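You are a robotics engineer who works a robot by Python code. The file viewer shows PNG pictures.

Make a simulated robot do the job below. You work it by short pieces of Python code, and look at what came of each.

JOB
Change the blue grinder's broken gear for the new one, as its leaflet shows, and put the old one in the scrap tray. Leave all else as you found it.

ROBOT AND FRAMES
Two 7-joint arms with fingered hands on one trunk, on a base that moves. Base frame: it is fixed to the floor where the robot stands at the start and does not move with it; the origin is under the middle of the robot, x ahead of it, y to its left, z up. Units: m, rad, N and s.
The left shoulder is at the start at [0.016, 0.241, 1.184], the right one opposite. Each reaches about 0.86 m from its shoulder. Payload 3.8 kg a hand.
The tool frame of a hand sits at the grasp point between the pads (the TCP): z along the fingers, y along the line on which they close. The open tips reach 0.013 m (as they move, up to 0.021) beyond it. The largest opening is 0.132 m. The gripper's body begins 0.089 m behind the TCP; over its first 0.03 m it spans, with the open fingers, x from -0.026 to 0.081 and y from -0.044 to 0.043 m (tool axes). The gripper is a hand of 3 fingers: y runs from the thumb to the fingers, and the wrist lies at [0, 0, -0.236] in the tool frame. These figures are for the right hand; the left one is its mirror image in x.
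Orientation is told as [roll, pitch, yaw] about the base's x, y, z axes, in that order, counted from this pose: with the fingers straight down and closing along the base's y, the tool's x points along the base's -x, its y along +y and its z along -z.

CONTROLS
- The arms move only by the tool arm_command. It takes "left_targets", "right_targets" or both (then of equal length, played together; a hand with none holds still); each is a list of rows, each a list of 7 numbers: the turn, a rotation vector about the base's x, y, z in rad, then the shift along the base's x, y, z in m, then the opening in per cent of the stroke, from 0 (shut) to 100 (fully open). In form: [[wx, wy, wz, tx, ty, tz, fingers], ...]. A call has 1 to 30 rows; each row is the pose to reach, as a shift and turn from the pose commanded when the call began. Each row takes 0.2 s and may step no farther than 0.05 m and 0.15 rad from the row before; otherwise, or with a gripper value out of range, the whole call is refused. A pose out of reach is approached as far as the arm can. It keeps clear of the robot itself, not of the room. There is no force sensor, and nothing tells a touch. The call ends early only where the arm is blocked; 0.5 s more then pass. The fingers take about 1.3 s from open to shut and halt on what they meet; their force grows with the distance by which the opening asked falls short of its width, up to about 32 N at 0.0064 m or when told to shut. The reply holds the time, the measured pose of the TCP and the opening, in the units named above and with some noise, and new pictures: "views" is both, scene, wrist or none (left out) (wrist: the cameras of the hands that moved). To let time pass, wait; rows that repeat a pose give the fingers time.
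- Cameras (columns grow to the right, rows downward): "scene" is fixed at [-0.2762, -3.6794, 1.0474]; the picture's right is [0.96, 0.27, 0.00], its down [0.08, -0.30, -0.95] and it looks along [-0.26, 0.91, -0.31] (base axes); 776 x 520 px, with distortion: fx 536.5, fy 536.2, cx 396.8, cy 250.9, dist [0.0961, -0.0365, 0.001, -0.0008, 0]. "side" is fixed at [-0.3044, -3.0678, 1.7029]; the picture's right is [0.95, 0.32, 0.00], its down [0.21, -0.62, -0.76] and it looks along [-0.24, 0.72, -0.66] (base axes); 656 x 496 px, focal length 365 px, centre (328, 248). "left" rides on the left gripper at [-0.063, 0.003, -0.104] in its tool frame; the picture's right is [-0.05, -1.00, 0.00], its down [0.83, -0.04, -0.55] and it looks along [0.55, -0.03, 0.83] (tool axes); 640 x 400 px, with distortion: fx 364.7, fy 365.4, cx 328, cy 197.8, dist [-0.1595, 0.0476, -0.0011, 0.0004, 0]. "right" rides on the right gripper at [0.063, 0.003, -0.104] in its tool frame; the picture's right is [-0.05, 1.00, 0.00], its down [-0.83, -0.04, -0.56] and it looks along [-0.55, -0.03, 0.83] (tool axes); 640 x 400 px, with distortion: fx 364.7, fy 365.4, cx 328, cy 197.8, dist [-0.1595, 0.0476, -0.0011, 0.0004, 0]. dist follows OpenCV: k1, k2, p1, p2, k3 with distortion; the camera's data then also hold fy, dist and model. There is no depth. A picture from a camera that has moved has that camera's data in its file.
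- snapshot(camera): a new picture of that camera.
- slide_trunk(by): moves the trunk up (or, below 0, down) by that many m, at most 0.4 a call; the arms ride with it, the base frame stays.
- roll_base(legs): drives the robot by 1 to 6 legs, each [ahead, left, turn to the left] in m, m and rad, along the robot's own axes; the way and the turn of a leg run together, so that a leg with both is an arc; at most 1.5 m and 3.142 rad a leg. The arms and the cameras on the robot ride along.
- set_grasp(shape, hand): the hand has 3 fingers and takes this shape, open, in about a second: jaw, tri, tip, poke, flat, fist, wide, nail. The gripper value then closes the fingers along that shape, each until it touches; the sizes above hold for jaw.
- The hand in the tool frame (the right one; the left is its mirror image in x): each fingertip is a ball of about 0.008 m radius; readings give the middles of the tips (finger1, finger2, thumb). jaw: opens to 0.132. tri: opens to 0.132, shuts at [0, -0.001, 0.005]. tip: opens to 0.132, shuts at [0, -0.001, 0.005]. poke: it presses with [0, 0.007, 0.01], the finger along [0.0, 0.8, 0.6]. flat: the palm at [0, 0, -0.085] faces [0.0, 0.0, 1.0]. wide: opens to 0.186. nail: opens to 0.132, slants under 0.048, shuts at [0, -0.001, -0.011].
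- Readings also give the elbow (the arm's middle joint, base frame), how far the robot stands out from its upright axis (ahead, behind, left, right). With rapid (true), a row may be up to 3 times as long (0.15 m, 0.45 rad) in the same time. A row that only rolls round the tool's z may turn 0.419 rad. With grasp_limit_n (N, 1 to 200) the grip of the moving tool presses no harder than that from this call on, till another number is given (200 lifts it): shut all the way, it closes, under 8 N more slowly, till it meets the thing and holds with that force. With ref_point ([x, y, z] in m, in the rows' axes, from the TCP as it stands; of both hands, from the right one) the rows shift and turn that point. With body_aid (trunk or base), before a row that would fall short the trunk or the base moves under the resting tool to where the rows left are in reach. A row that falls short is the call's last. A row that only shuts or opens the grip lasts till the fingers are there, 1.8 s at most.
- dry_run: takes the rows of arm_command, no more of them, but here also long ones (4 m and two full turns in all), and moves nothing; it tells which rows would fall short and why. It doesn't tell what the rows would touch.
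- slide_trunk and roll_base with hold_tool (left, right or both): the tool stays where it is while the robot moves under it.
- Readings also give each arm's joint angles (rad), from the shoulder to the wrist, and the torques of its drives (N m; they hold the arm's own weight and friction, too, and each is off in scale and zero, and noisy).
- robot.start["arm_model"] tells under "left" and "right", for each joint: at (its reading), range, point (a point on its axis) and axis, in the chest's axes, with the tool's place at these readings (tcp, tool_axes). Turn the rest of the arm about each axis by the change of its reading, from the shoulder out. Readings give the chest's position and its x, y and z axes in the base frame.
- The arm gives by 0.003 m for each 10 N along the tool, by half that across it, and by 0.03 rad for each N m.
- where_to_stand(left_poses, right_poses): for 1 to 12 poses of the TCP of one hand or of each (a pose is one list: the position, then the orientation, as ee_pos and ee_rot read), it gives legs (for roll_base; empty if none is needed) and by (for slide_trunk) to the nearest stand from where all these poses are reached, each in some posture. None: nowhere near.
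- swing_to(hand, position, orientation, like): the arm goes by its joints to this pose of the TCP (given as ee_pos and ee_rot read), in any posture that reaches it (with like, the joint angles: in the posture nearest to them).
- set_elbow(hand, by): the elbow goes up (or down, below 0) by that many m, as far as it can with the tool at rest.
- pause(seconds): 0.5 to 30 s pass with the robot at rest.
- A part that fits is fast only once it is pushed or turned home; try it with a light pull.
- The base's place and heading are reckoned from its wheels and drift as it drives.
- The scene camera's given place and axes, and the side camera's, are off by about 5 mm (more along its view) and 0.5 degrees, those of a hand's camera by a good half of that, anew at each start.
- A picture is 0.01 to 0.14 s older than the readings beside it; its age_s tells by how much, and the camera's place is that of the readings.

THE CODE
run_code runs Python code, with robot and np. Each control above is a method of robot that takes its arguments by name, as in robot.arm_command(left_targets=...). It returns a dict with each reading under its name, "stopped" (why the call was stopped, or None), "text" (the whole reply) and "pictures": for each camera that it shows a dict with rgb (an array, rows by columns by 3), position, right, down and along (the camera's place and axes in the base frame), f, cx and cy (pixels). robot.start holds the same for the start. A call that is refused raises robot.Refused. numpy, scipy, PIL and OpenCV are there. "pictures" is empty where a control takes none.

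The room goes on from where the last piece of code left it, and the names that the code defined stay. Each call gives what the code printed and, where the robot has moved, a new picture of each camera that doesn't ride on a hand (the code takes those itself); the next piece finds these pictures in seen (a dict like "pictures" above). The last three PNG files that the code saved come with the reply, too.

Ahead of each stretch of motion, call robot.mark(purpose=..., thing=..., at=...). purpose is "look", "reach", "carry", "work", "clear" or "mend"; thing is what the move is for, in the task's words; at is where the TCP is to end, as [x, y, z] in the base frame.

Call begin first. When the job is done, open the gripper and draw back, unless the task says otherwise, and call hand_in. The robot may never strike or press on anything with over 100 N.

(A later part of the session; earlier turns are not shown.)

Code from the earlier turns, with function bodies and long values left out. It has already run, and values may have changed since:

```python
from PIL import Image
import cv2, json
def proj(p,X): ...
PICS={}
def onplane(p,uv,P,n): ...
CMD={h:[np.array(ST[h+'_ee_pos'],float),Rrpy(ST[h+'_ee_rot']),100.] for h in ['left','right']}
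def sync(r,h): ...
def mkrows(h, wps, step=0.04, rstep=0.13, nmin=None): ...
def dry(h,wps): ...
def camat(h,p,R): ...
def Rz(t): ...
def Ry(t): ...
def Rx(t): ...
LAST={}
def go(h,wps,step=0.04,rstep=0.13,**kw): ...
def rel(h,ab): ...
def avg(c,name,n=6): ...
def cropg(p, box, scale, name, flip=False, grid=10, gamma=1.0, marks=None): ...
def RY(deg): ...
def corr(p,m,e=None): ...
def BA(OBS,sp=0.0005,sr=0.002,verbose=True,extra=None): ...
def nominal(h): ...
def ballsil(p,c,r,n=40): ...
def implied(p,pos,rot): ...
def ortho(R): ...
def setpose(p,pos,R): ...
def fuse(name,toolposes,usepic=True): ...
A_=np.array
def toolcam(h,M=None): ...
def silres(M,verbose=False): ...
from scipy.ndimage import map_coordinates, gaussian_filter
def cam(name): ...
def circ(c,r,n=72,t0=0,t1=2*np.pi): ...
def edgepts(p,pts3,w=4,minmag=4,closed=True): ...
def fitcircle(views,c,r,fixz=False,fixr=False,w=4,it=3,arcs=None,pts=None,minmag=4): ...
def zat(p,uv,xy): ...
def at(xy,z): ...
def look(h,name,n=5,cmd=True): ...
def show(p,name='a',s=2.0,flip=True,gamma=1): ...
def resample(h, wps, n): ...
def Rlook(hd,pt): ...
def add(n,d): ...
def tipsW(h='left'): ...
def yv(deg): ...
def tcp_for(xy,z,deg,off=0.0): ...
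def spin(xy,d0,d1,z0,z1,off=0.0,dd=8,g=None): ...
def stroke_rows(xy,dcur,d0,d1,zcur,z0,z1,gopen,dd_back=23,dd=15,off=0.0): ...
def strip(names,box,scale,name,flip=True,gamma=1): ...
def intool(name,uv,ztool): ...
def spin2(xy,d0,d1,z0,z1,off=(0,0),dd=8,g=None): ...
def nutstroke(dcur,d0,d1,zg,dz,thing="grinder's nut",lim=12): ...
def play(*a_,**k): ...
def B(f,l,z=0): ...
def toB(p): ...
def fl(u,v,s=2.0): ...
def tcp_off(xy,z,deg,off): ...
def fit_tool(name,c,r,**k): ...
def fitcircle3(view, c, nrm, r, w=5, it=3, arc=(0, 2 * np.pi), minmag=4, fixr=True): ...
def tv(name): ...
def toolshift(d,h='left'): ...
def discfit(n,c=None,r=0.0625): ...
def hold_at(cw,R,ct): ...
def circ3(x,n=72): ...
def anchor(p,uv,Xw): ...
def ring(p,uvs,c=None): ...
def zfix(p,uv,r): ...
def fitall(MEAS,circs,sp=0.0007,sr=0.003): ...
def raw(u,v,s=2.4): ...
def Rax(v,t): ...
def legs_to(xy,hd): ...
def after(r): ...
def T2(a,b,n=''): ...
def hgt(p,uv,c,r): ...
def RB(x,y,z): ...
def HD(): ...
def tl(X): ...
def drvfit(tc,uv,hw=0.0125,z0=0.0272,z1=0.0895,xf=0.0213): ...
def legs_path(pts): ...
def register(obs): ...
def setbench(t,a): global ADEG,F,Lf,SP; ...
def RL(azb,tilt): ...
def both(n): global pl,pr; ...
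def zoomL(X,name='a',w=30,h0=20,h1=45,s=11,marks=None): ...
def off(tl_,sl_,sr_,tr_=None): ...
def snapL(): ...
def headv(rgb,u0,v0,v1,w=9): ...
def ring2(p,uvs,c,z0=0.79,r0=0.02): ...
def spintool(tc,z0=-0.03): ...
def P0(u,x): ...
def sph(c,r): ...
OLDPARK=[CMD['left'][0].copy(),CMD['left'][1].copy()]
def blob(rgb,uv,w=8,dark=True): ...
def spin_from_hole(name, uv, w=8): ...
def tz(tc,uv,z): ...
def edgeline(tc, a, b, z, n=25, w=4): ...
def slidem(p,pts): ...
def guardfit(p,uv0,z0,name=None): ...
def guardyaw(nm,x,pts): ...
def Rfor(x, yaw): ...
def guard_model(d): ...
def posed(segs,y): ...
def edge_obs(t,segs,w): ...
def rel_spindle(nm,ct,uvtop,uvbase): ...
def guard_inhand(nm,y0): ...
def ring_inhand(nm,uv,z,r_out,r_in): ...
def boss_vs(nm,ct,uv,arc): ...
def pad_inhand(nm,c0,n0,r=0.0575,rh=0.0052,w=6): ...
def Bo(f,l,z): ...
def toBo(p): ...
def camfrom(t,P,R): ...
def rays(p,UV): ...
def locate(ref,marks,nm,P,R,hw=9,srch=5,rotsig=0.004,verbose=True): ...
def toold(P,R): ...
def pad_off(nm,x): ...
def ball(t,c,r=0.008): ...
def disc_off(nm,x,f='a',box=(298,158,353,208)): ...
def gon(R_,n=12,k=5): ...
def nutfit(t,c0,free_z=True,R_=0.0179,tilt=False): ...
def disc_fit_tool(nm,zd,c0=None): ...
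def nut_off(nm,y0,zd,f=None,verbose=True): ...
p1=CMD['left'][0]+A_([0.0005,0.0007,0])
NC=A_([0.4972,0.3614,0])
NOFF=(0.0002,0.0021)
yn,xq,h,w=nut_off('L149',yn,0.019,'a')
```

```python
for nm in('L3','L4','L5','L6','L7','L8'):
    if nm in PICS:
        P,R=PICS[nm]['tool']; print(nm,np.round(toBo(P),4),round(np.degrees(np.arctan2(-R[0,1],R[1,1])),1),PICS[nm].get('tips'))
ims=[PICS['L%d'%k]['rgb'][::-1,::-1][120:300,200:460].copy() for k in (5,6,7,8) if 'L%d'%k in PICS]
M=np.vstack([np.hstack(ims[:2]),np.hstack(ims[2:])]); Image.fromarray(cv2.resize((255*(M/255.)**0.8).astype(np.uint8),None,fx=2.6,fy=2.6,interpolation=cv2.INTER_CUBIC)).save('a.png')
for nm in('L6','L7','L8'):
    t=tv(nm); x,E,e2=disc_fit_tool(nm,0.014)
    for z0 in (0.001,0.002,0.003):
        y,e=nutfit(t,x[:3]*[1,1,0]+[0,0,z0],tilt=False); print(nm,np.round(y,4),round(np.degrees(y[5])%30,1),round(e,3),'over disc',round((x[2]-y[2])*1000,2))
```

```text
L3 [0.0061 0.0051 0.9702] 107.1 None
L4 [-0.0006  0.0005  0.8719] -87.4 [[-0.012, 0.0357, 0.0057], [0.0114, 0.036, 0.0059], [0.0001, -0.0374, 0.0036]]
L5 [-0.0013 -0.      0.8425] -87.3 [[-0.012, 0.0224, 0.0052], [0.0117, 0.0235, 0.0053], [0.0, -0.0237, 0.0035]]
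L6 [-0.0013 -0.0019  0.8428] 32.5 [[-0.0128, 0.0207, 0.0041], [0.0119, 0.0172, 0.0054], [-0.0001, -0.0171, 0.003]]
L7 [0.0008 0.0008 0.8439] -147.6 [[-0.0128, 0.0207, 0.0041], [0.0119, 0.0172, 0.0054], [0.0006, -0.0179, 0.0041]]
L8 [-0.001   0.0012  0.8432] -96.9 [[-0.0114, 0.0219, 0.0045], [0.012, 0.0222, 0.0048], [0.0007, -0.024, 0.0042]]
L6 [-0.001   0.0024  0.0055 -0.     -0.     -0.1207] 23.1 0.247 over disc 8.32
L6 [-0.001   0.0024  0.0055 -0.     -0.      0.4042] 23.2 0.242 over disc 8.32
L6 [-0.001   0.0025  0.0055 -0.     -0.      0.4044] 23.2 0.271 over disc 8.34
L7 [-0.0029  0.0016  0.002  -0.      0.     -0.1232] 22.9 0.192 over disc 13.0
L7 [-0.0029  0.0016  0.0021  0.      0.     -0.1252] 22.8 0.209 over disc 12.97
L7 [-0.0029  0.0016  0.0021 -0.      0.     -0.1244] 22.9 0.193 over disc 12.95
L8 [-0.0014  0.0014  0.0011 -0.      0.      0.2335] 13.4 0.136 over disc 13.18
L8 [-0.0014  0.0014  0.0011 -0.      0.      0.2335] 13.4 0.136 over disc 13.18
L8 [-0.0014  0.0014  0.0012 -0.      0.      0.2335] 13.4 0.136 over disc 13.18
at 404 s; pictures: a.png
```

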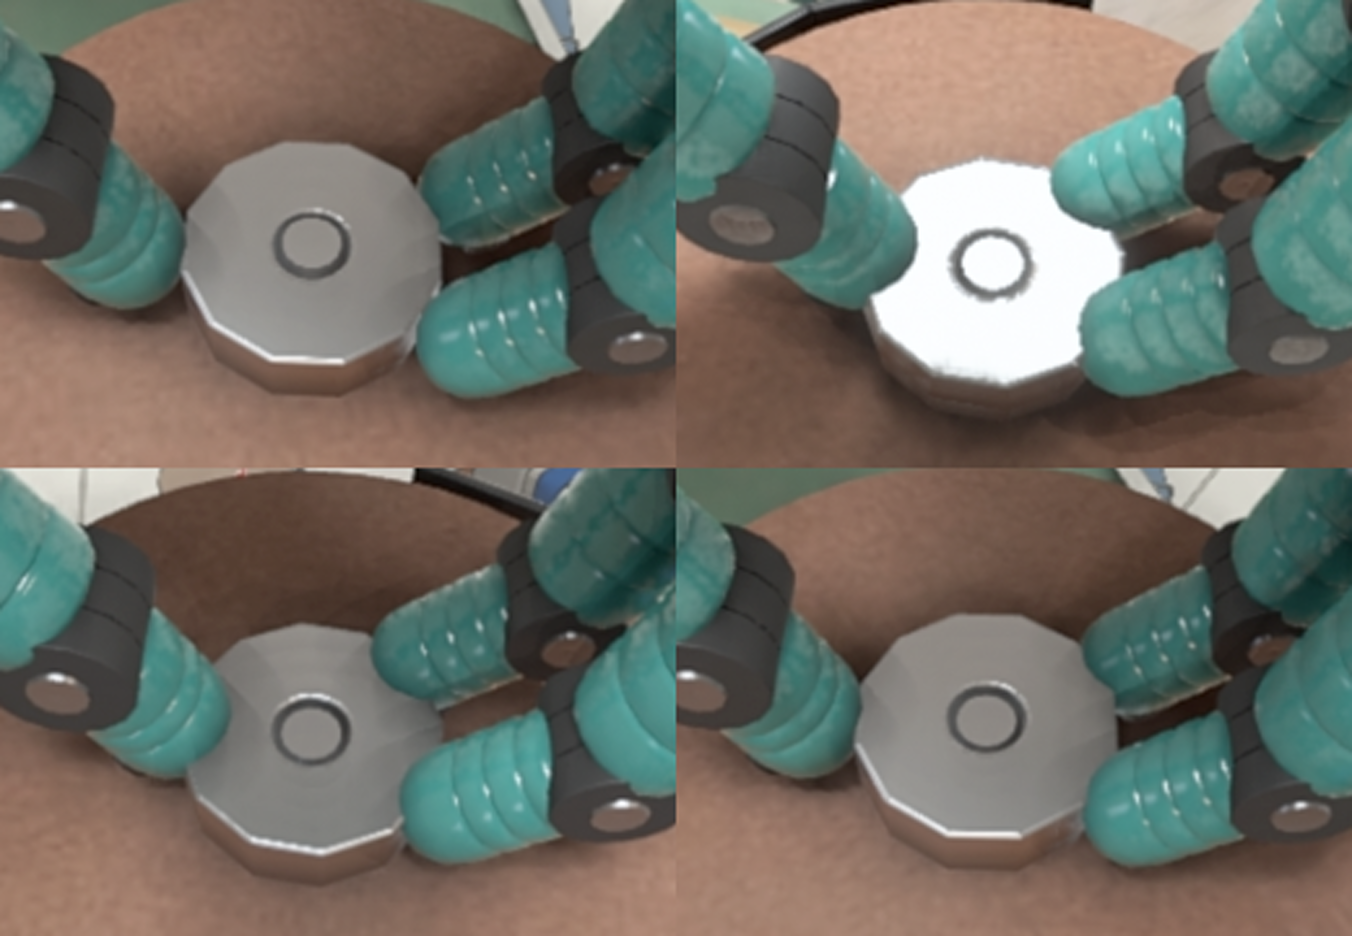

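```python
y5,x5,h5,_=nut_off('L5',A_([-0.001,0.001,0.002]),0.014)
def stroke(dcur,d0,d1,zg,z1,lim=12,dd=16):
    zc=CMD['left'][0][2]
    robot.mark(purpose='reach',thing="grinder's nut",at=list(at(NC,zg)))
    go('left',[(None,None,36,1)],quiet=True)
    play(left=spin2(NC,dcur,d0,max(zc,zg),zg,(0,0.0016),23,36),quiet=True)
    go('left',[(None,None,0,1),(None,None,0,1)],grasp_limit_n=lim,quiet=True); print('grip',LAST['left_width'],LAST['left_ee_pos'],LAST['left_fingertips'])
    robot.mark(purpose='work',thing="grinder's nut",at=list(at(NC,z1)))
    play(left=spin2(NC,d0,d1,zg,z1,(0,0.0018),dd)); print(LAST['left_fingertips'])
stroke(-80,223,-80,0.8452,0.8434)
pl=look('left','L150'); yn,xq,h,w=nut_off('L150',yn,0.017,'a')
if h<0.0156:
    stroke(-80,223,-80,0.8440,0.8424)
    pl=look('left','L151'); yn,xq,h,w=nut_off('L151',yn,0.016,'a')
```

```text
L5 nut [-0.0002  0.0016  0.002  -0.0023  0.0078] ang 14.8 disc [ 0.0005  0.0015  0.0139  0.0039 -0.0005] top over disc mm 11.94 disc-nut tool mm [ 0.59 -0.07] world [-0.09  0.59] e 0.17 0.07
grip 0.0255 [0.4961, 0.3608, 0.8456] [[-0.0121, 0.02, 0.0046], [0.0122, 0.0219, 0.0054], [0.0001, -0.022, 0.0044]]
left t 414.5 pos [0.494  0.3601 0.8437] rot [ 0.006  0.002 -1.397] err mm [-1.4 -1.   0.3] rerr [ 0.003 -0.006 -0.001] w 0.0252 
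  q [1.496, 0.403, -1.398, 1.316, -1.695, 1.382, -2.738] 
  tau [16.14, 4.35, 6.87, 0.37, 0.36, 0.43, -0.18]
[[-0.0121, 0.02, 0.0046], [0.0121, 0.0225, 0.0059], [-0.0004, -0.021, 0.0042]]
L150 nut [-0.0001  0.0022  0.0007  0.0002  0.0057] ang 13.3 disc [ 0.0005  0.002   0.0158 -0.0008 -0.0041] top over disc mm 15.04 disc-nut tool mm [ 0.65 -0.14] world [-0.25  0.61] e 0.13 0.04
grip 0.029 [0.498, 0.3612, 0.8453] [[-0.0112, 0.02, 0.0051], [0.0121, 0.0208, 0.0052], [0.0004, -0.0257, 0.0044]]
left t 424.8 pos [0.4963 0.3614 0.8442] rot [ 0.004  0.006 -1.4  ] err mm [0.9 0.3 1.8] rerr [ 0.007 -0.003 -0.004] w 0.0284 
  q [1.492, 0.398, -1.388, 1.312, -1.71, 1.395, -2.74] 
  tau [14.85, 2.12, 7.56, 2.56, 1.67, 0.43, -0.24]
[[-0.0112, 0.02, 0.0051], [0.0121, 0.0208, 0.0052], [0.0005, -0.0244, 0.0031]]
L151 nut [-0.0012  0.001   0.0009  0.0008 -0.0031] ang 13.7 disc [-0.0004  0.0008  0.0151 -0.0049 -0.0033] top over disc mm 14.12 disc-nut tool mm [ 0.78 -0.17] world [-0.3   0.74] e 0.16 0.03
at 425 s; pictures: scene, side, a.png
```

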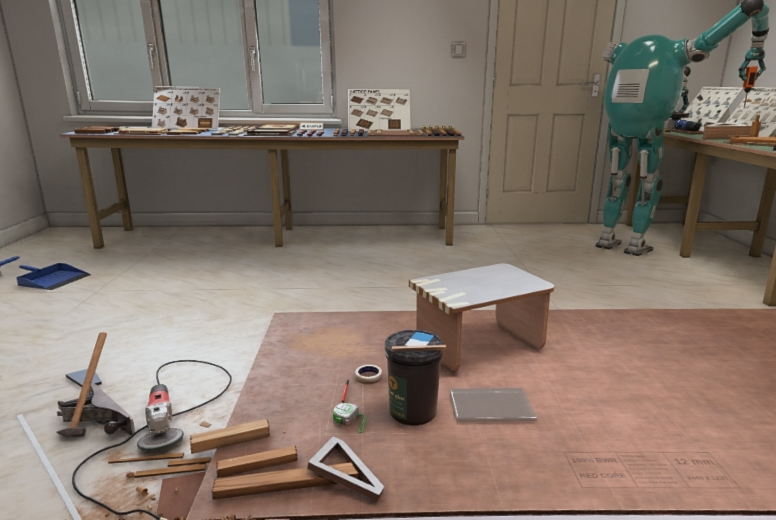

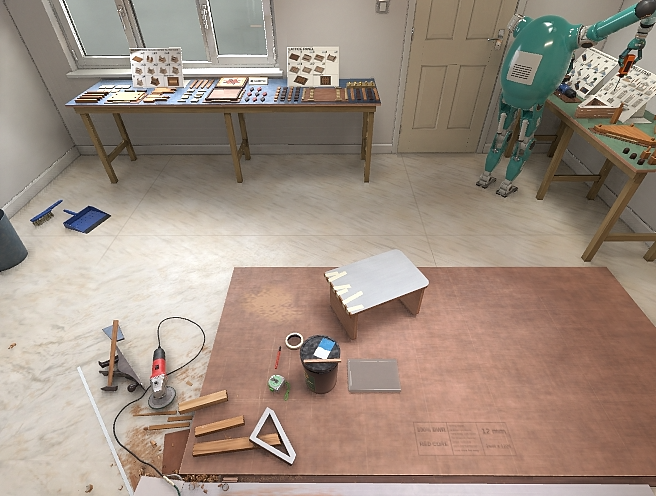

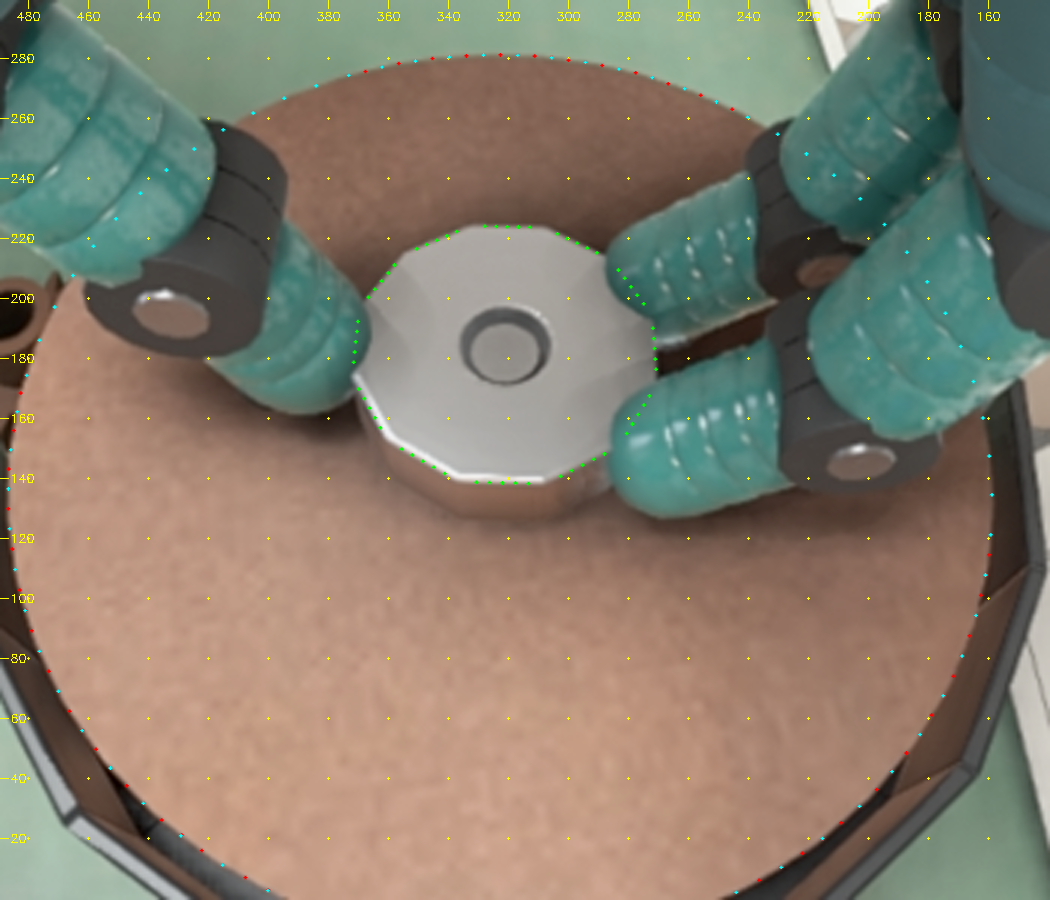

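```python
stroke(-80,222,-80,0.8430,0.8418)
pl=look('left','L152'); yn,xq,h,w=nut_off('L152',yn,0.015,'a')
```

```text
grip 0.0285 [0.4982, 0.3611, 0.8427] [[-0.0122, 0.021, 0.0051], [0.0119, 0.02, 0.0054], [-0.0001, -0.0243, 0.0047]]
left t 435.6 pos [0.4956 0.3607 0.8445] rot [ 0.006  0.004 -1.396] err mm [ 0.2 -0.4  2.7] rerr [ 0.005 -0.005  0.   ] w 0.0268 
  q [1.504, 0.4, -1.41, 1.311, -1.695, 1.374, -2.735] 
  tau [16.18, 3.36, 7.83, 1.6, 0.79, 0.2, -0.25]
[[-0.0122, 0.021, 0.0051], [0.0119, 0.02, 0.0054], [0.0005, -0.0229, 0.0036]]
L152 nut [-0.0011  0.0007  0.001   0.0012 -0.0049] ang 14.4 disc [-0.0012  0.001   0.0138  0.0015 -0.011 ] top over disc mm 12.72 disc-nut tool mm [-0.14  0.45] world [ 0.47 -0.06] e 0.14 0.04
at 436 s; pictures: scene, side, a.png
```

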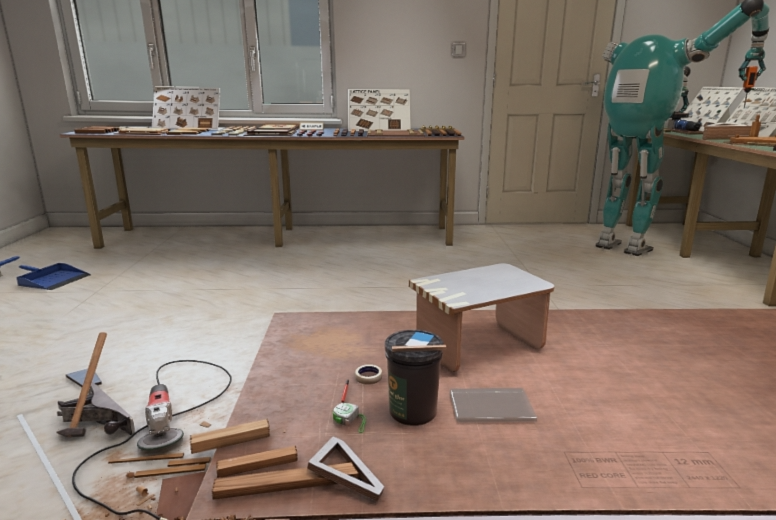

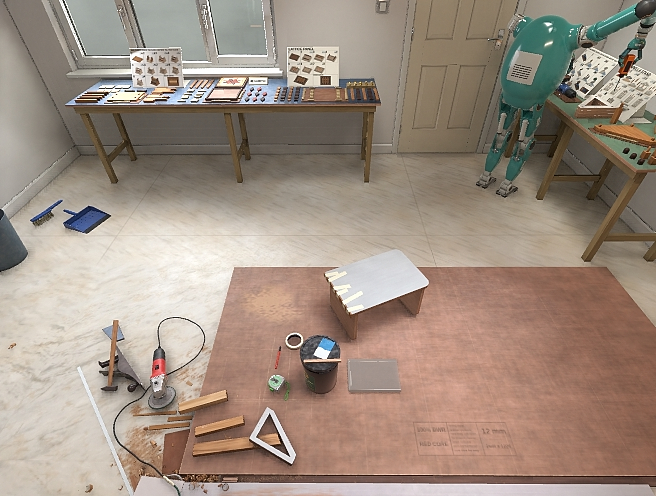

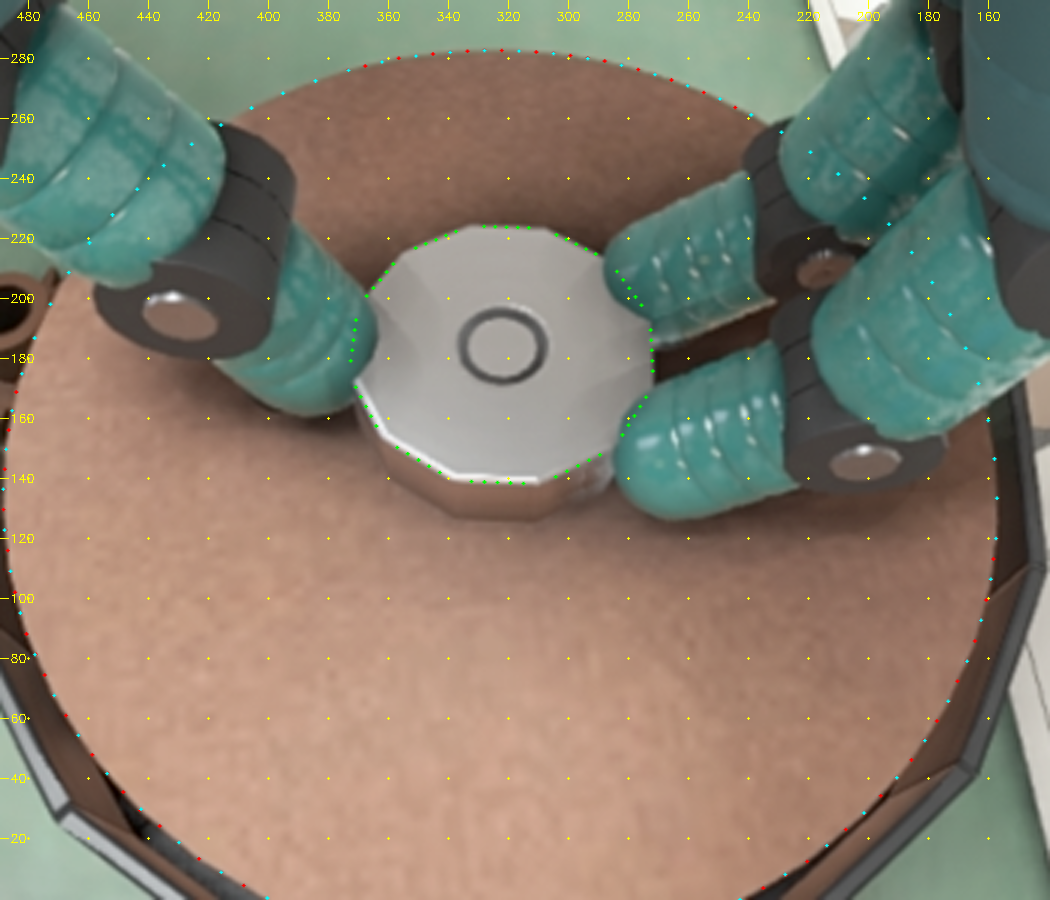

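```python
stroke(-80,221,100,0.8428,0.8422,lim=20,dd=14)
pl=look('left','L153'); yn,xq,h,w=nut_off('L153',yn,0.014,'a')
```

```text
grip 0.0257 [0.4946, 0.3625, 0.8429] [[-0.0121, 0.0197, 0.0055], [0.012, 0.0225, 0.0044], [0.0003, -0.022, 0.0042]]
left t 443.8 pos [0.4984 0.3623 0.8429] rot [ 0.001 -0.004  1.742] err mm [-0.6  0.6  0.7] rerr [ 0.004  0.002 -0.003] w 0.0274 
  q [1.389, 0.354, -1.223, 1.279, -1.847, 1.513, 0.36] 
  tau [17.01, 2.31, 9.05, 3.49, 0.84, -0.26, -0.23]
[[-0.0121, 0.0197, 0.0055], [0.012, 0.0225, 0.0044], [-0.0001, -0.0204, 0.0036]]
L153 nut [ 0.0002  0.0015  0.0024 -0.007  -0.0075] ang 16.0 disc [ 0.0011  0.0011  0.014   0.0035 -0.0013] top over disc mm 11.59 disc-nut tool mm [ 0.89 -0.45] world [ 0.59 -0.8 ] e 0.19 0.04
at 444 s; pictures: scene, side, a.png
```

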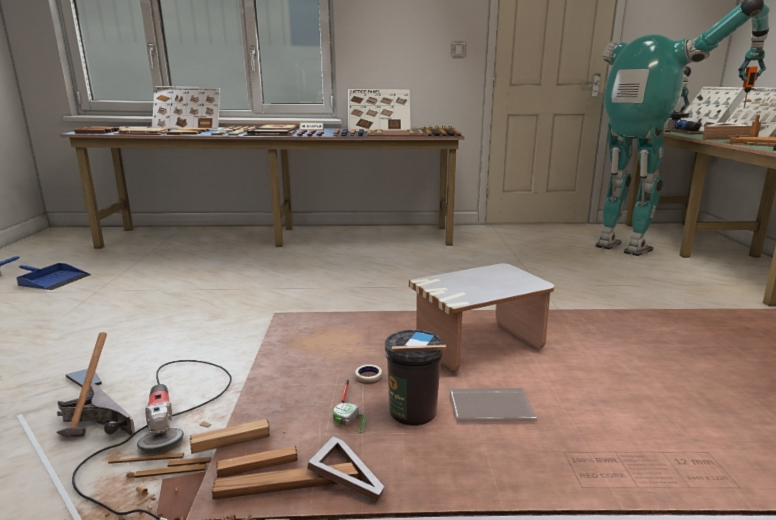

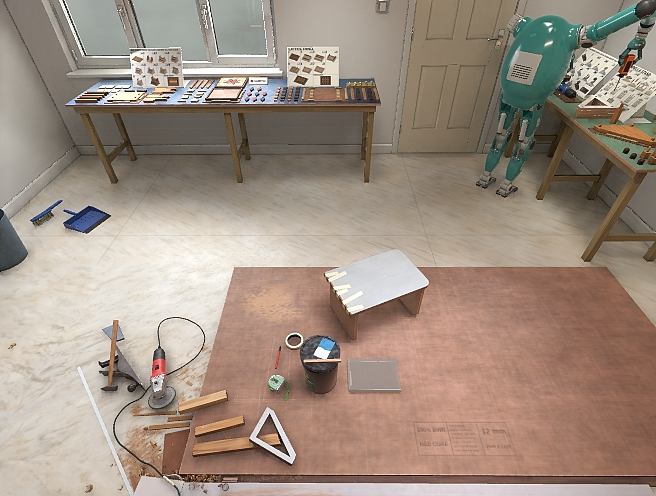

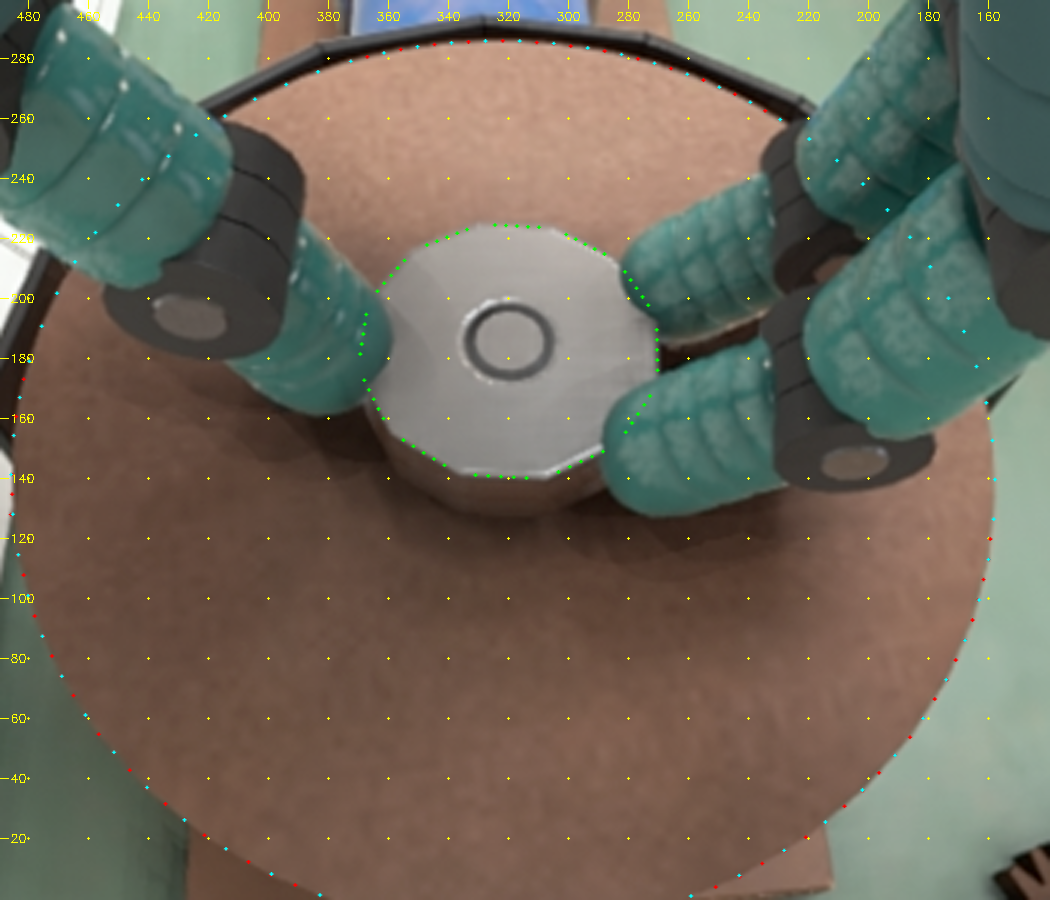

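```python
d=100; k=154; a0=np.degrees(yn[5])%30; NLOG=[]
for i in range(6):
    play(left=spin2(NC,d,d-20,0.8422,0.8422,(0,0.0018),7),quiet=True); d-=20
    pl=look('left','L%d'%k); yn,xq,h,w=nut_off('L%d'%k,yn,0.014,'a',verbose=False); k+=1
    a=np.degrees(yn[5])%30; slip=(a-a0+15)%30-15; tq=LAST['left_joint torques'][-1]
    print(d,'rot',np.degrees(LAST['left_ee_rot'][2]).round(1),'ang',round(a,1),'slip',round(slip,1),'tq',tq,'h',round(h*1000,2),'z',LAST['left_ee_pos'][2],LAST['left_fingertips'],LAST['stopped'])
    if abs(slip)>4 or abs(tq+0.2)>0.15: break
DN=d
```

```text
80 rot 79.8 ang 15.3 slip -0.7 tq -0.24 h 8.73 z 0.8429 [[-0.0121, 0.0197, 0.0055], [0.012, 0.0225, 0.0044], [-0.0001, -0.0204, 0.0036]] None
60 rot 59.8 ang 13.8 slip -2.1 tq -0.19 h 8.2 z 0.8429 [[-0.0121, 0.0197, 0.0055], [0.012, 0.0225, 0.0044], [-0.0001, -0.0204, 0.0036]] None
40 rot 39.8 ang 13.9 slip -2.1 tq -0.2 h 8.56 z 0.8424 [[-0.0121, 0.0197, 0.0055], [0.012, 0.0225, 0.0044], [-0.0001, -0.0204, 0.0036]] None
20 rot 19.9 ang 14.7 slip -1.3 tq -0.2 h 8.08 z 0.8421 [[-0.0121, 0.0197, 0.0055], [0.012, 0.0225, 0.0044], [-0.0001, -0.0204, 0.0036]] None
0 rot -0.1 ang 14.1 slip -1.9 tq -0.3 h 9.46 z 0.8421 [[-0.0121, 0.0197, 0.0055], [0.012, 0.0225, 0.0044], [-0.0001, -0.0204, 0.0036]] None
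-20 rot -19.9 ang 12.7 slip -3.3 tq -0.3 h 10.67 z 0.8425 [[-0.0121, 0.0197, 0.0055], [0.012, 0.0225, 0.0044], [-0.0001, -0.0204, 0.0036]] None
at 449 s; pictures: scene, side, a.png
```

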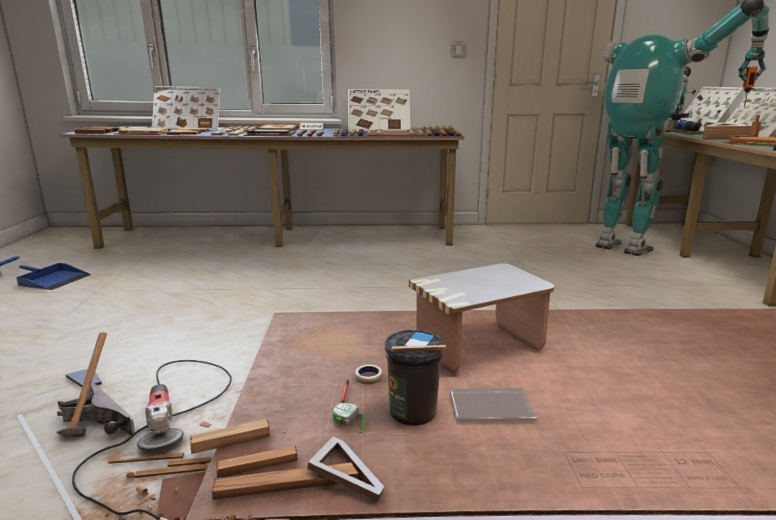

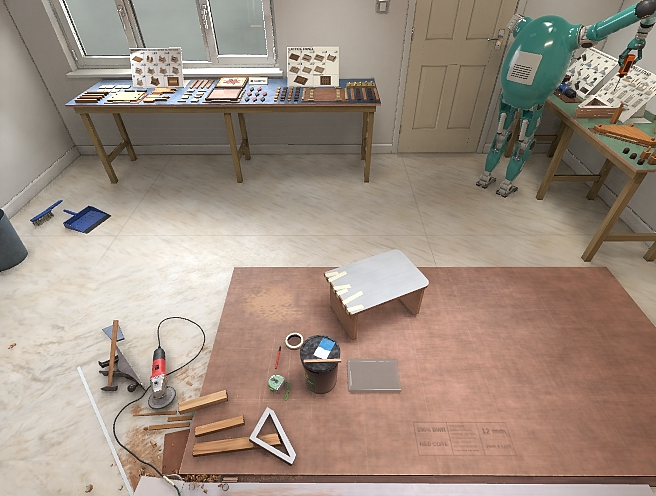

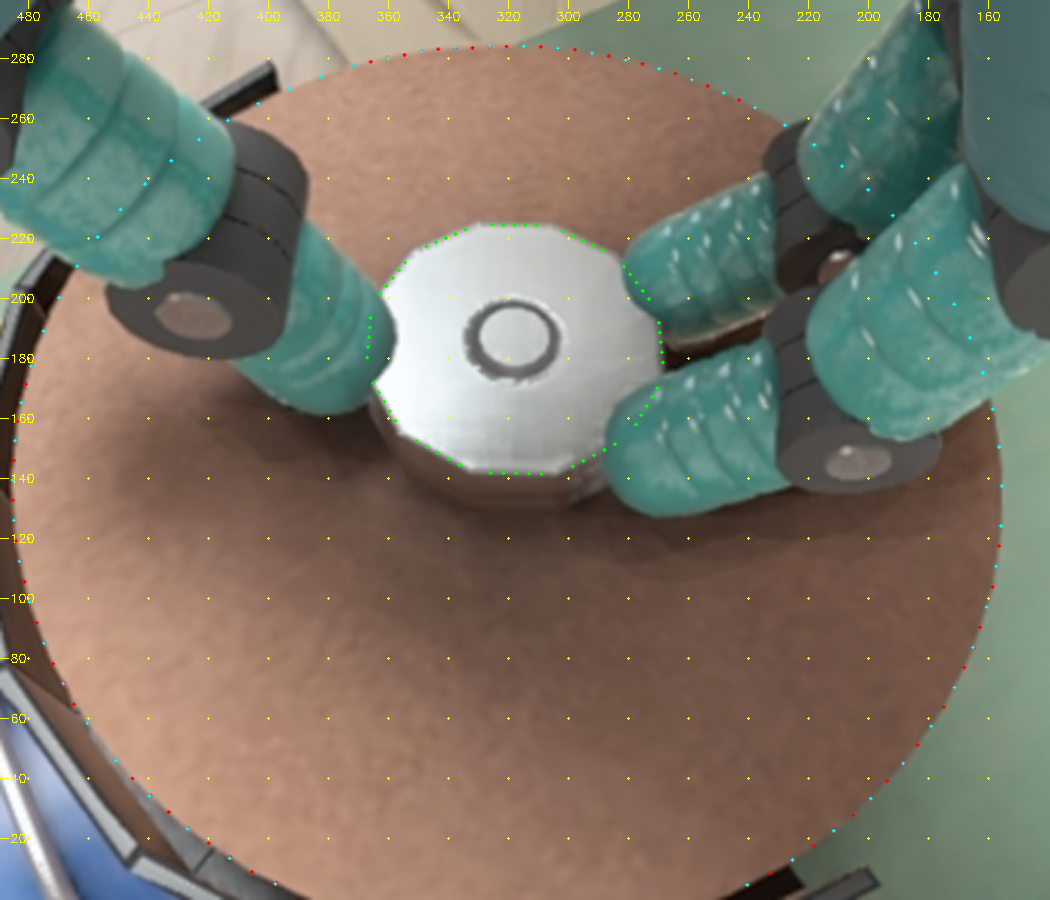

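```python
a0=14.0
for i in range(3):
    play(left=spin2(NC,d,d-20,0.8420,0.8420,(0,0.0018),7),quiet=True); d-=20
    pl=look('left','L%d'%k); yn,xq,h,w=nut_off('L%d'%k,yn,0.014,'a',verbose=False); k+=1
    a=np.degrees(yn[5])%30; slip=(a-a0+15)%30-15; tq=LAST['left_joint torques'][-1]
    print(d,'rot',np.degrees(LAST['left_ee_rot'][2]).round(1),'ang',round(a,1),'slip',round(slip,1),'tq',tq,'h',round(h*1000,2),'z',LAST['left_ee_pos'][2],LAST['left_fingertips'],LAST['stopped'])
    if abs(slip)>6 or abs(tq+0.2)>0.3: break
print(k)
```

```text
-40 rot -39.7 ang 10.2 slip -3.8 tq -0.32 h 11.47 z 0.843 [[-0.0127, 0.0184, 0.004], [0.0122, 0.0213, 0.0046], [0.0005, -0.0186, 0.0031]] None
-60 rot -59.9 ang 7.2 slip -6.8 tq -0.41 h 10.35 z 0.843 [[-0.0127, 0.0184, 0.004], [0.012, 0.0192, 0.0041], [0.0005, -0.0186, 0.0031]] None
162
at 451 s; pictures: scene, side, a.png
```

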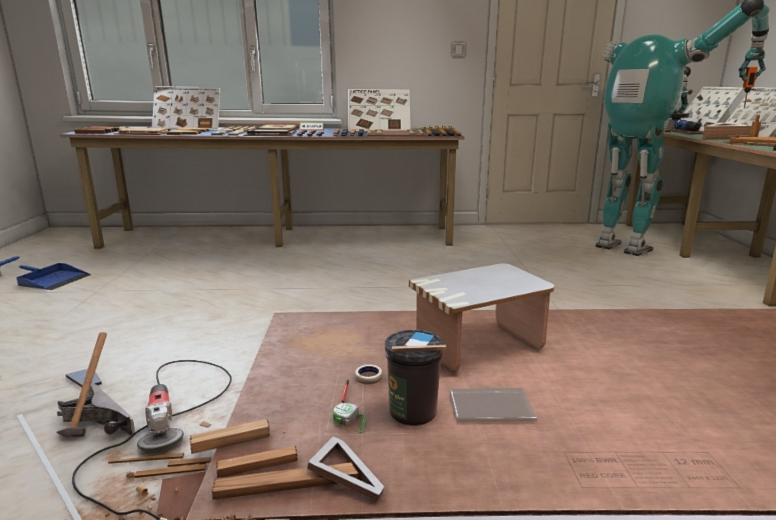

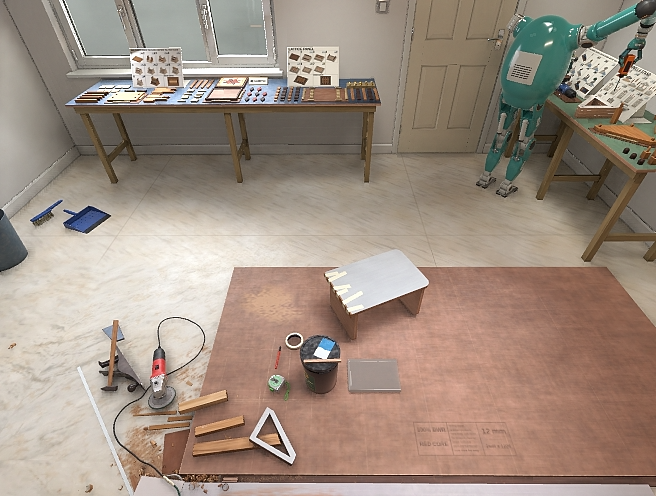

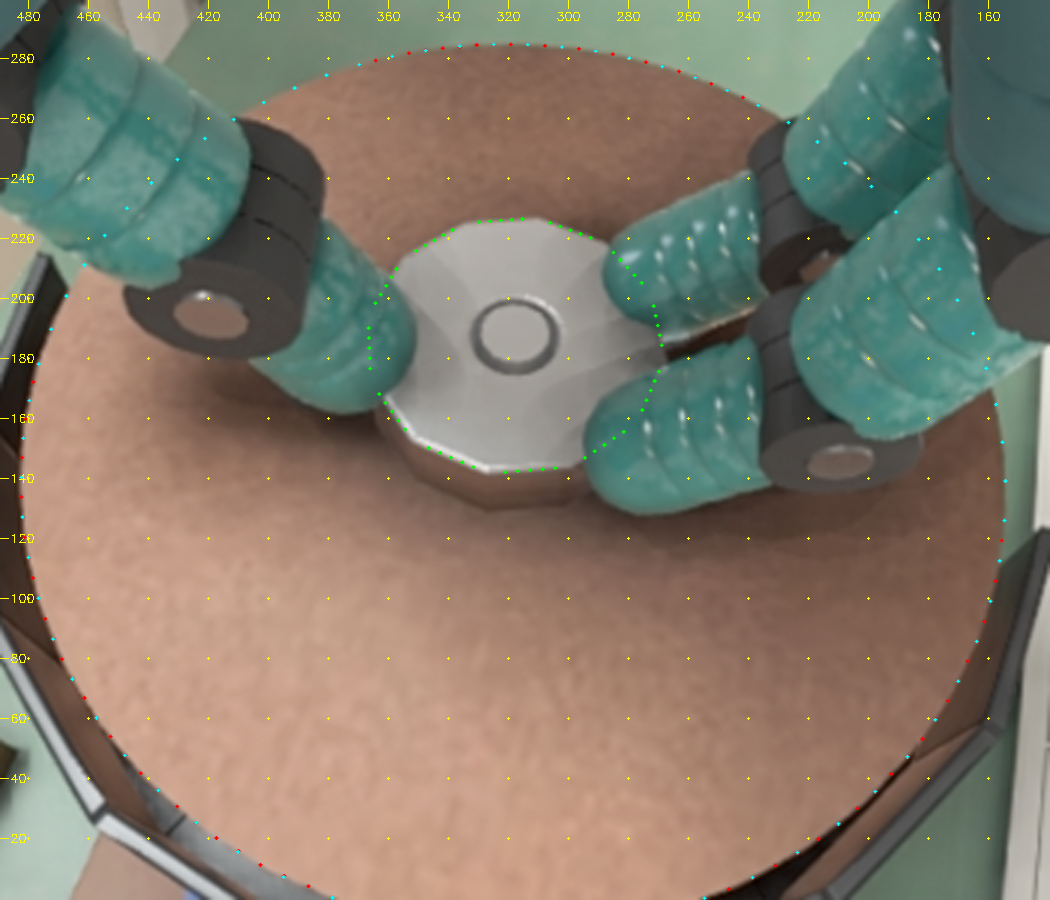

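```python
def proud(nm,f=None,z0=0.002):
    t=tv(nm); y,e=nutfit(t,A_([0,0.0015,z0])); P,R=PICS[nm]['tool']
    g=gaussian_filter(t['rgb'].astype(float).mean(2),0.5)
    # dark ring between spindle top and the hole's edge: fit both edges by gradient sign
    def ring(c,r,sign):
        for it in range(3):
            C=circ(c,r,48); uv=proj(t,C); cc=proj(t,c)[0]; E=[]
            for u in uv:
                n=(u-cc)/np.linalg.norm(u-cc); s=np.arange(-2.5,2.51,0.1); q=u+np.outer(s,n); v=map_coordinates(g,[q[:,1],q[:,0]],order=1); gr=sign*gaussian_filter(np.gradient(v),3); i=gr.argmax()
                if 0<i<len(s)-1: E.append(q[i])
            c,r,e,_=fitcircle([t],c,r,fixz=True,pts=[A_(E)],it=1)
        return c,r
    c1,r1=ring(y[:3],0.0042,-1); c2,r2=ring(y[:3],0.0052,1); v=y[:3]-t['position']
    dz=(c1[0]-c2[0])/(v[0]/v[2]); print(nm,'spindle r',round(r1*1000,2),'hole r',round(r2*1000,2),'spindle above nut mm',round(dz*1000,2),'vs outline',round((c1[0]-y[0])/(v[0]/v[2])*1000,2),'nut z',round(y[2],4),'world ang',round((np.degrees(np.arctan2(*(R@A_([np.cos(y[5]),np.sin(y[5]),0]))[1::-1])))%30,1))
    return t,proj(t,y[:3])[0]
ims=[]
for nm in('L5','L8','L152','L153','L160','L161'):
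    t,u=proud(nm); u=np.round(u).astype(int); ims.append(cv2.resize(t['rgb'][u[1]-22:u[1]+22,u[0]-25:u[0]+25][::-1,::-1],None,fx=9,fy=9,interpolation=cv2.INTER_CUBIC))
Image.fromarray(np.vstack([np.hstack(ims[:3]),np.hstack(ims[3:])])).save('a.png')
```

```text
L5 spindle r 3.97 hole r 5.27 spindle above nut mm 0.64 vs outline 0.59 nut z 0.0017 world ang 17.9
L8 spindle r 3.94 hole r 5.24 spindle above nut mm -0.53 vs outline -0.63 nut z 0.0011 world ang 9.7
L152 spindle r 3.96 hole r 5.24 spindle above nut mm -0.3 vs outline -0.35 nut z 0.0012 world ang 25.7
L153 spindle r 4.0 hole r 5.38 spindle above nut mm 0.22 vs outline 0.38 nut z 0.0027 world ang 24.1
L160 spindle r 4.0 hole r 5.34 spindle above nut mm 0.67 vs outline 0.73 nut z 0.0026 world ang 9.8
L161 spindle r 3.99 hole r 5.29 spindle above nut mm 0.72 vs outline 0.72 nut z 0.0026 world ang 22.2
at 451 s; pictures: a.png
```

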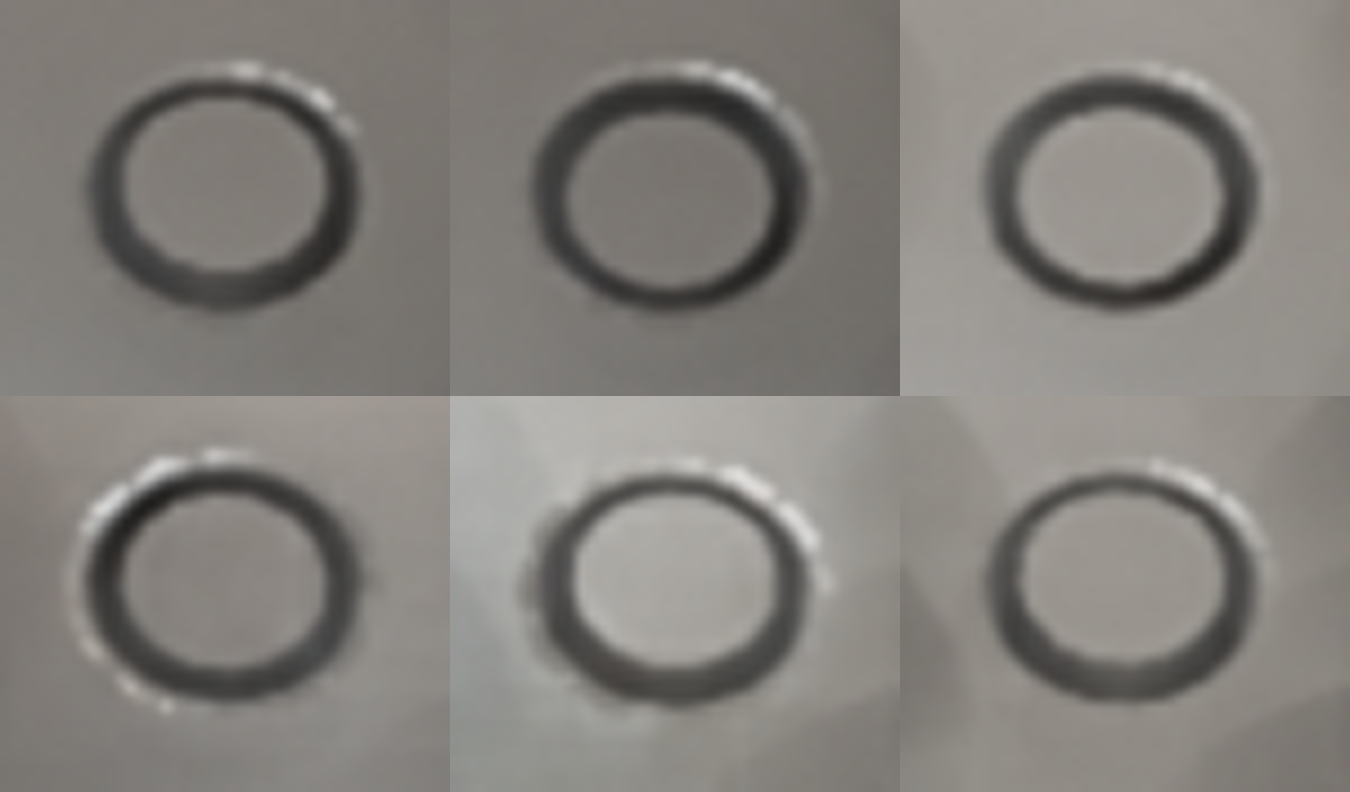

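```python
play(left=spin2(NC,d,d-18,0.8412,0.8408,(0,0.0018),6)); d-=18
pl=look('left','L162'); yn,xq,h,w=nut_off('L162',yn,0.014,'a'); proud('L162'); print(LAST['left_fingertips'])
```

```text
left t 452.2 pos [0.4965 0.358  0.843 ] rot [-0.006 -0.002 -1.351] err mm [ 1.1 -3.   2.2] rerr [-0.003  0.005  0.01 ] w 0.0251 
  q [1.499, 0.389, -1.405, 1.295, -1.684, 1.384, -2.698] 
  tau [15.81, 6.03, 6.09, -0.61, -0.87, -0.01, -0.49]
L162 nut [ 0.002   0.0019  0.0016 -0.003  -0.0022] ang 1.3 disc [0.0024 0.0023 0.0139 0.001  0.0047] top over disc mm 12.32 disc-nut tool mm [0.42 0.36] world [0.26 0.48] e 0.16 0.05
L162 spindle r 3.93 hole r 5.23 spindle above nut mm 0.66 vs outline 0.86 nut z 0.0009 world ang 12.7
[[-0.0127, 0.0184, 0.004], [0.012, 0.0192, 0.0041], [0.0005, -0.0186, 0.0031]]
at 452 s; pictures: scene, side, a.png
```

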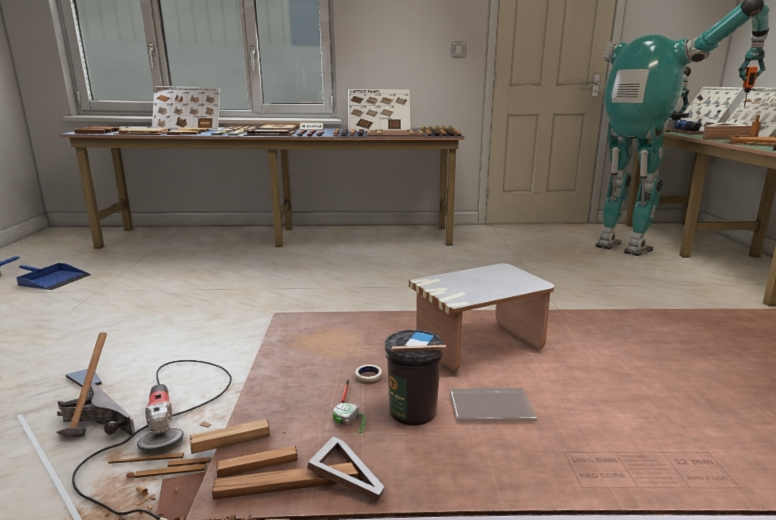

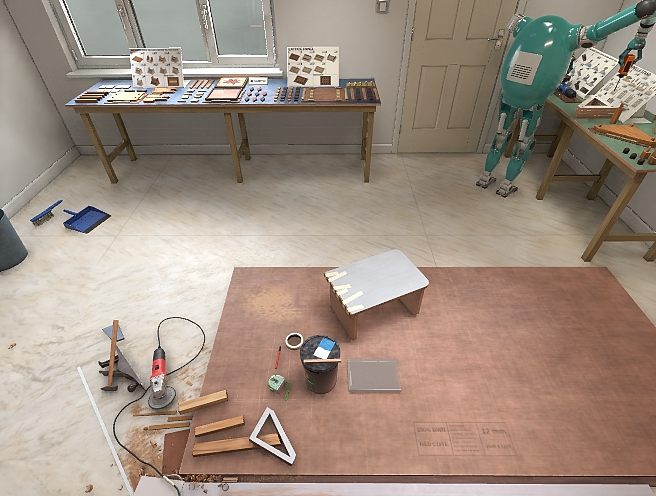

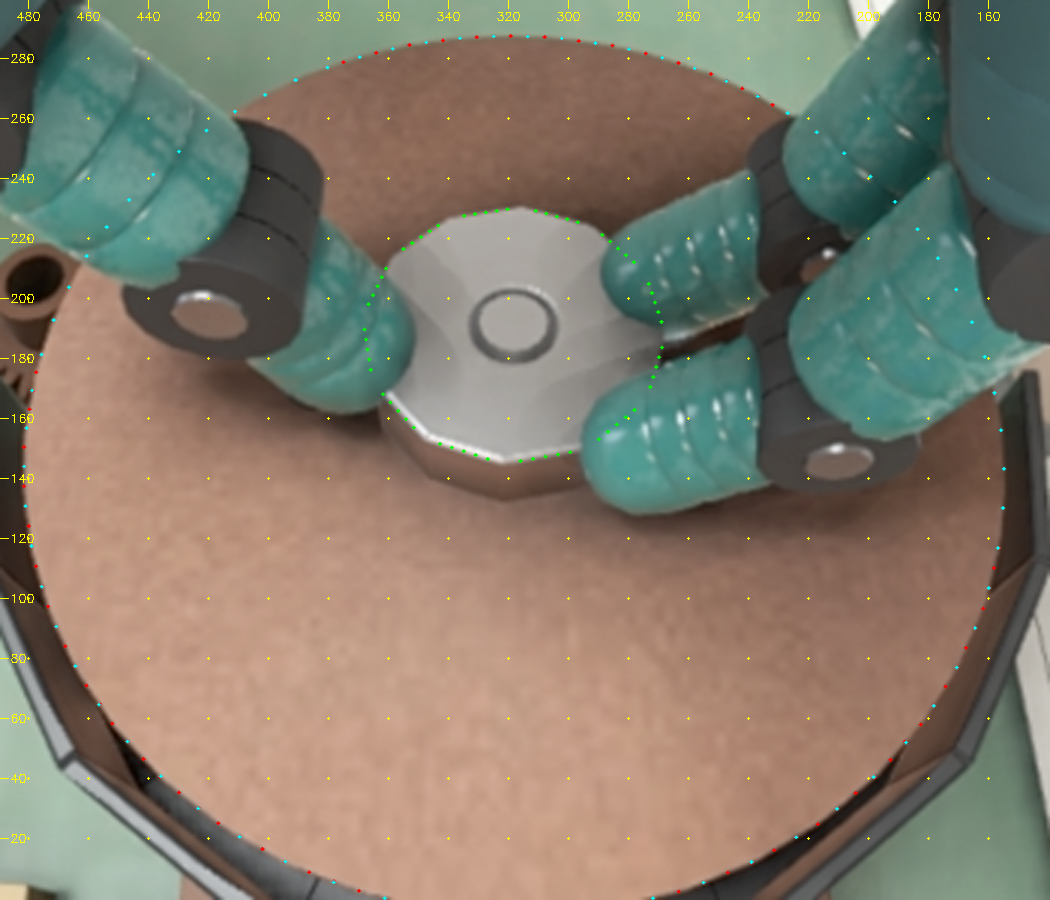

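```python
p1=CMD['left'][0].copy()
robot.mark(purpose='clear',thing="grinder's nut",at=list(at(p1,0.87)))
go('left',[(at(p1,0.8425),None,36,1)],quiet=True)
pl=look('left','L163'); yn,xq,h,w=nut_off('L163',yn,0.014,'a'); proud('L163')
print(OLDPARK,toB(OLDPARK[0]))
```

```text
L163 nut [ 0.0023  0.0018  0.0046 -0.0036 -0.0659] ang 29.8 disc [0.0002 0.0022 0.0149 0.0021 0.0041] top over disc mm 10.38 disc-nut tool mm [-2.08  0.4 ] world [ 0.83 -1.95] e 0.2 0.03
L163 spindle r 3.97 hole r 5.26 spindle above nut mm 0.71 vs outline 0.66 nut z 0.0027 world ang 12.2
[array([0.3732, 0.4057, 0.7445]), array([[ 0.2588, -0.9659,  0.    ],
       [-0.9659, -0.2588,  0.    ],
       [ 0.    ,  0.    , -1.    ]])] [-0.106   0.075   0.7445]
at 453 s; pictures: scene, side, a.png
```

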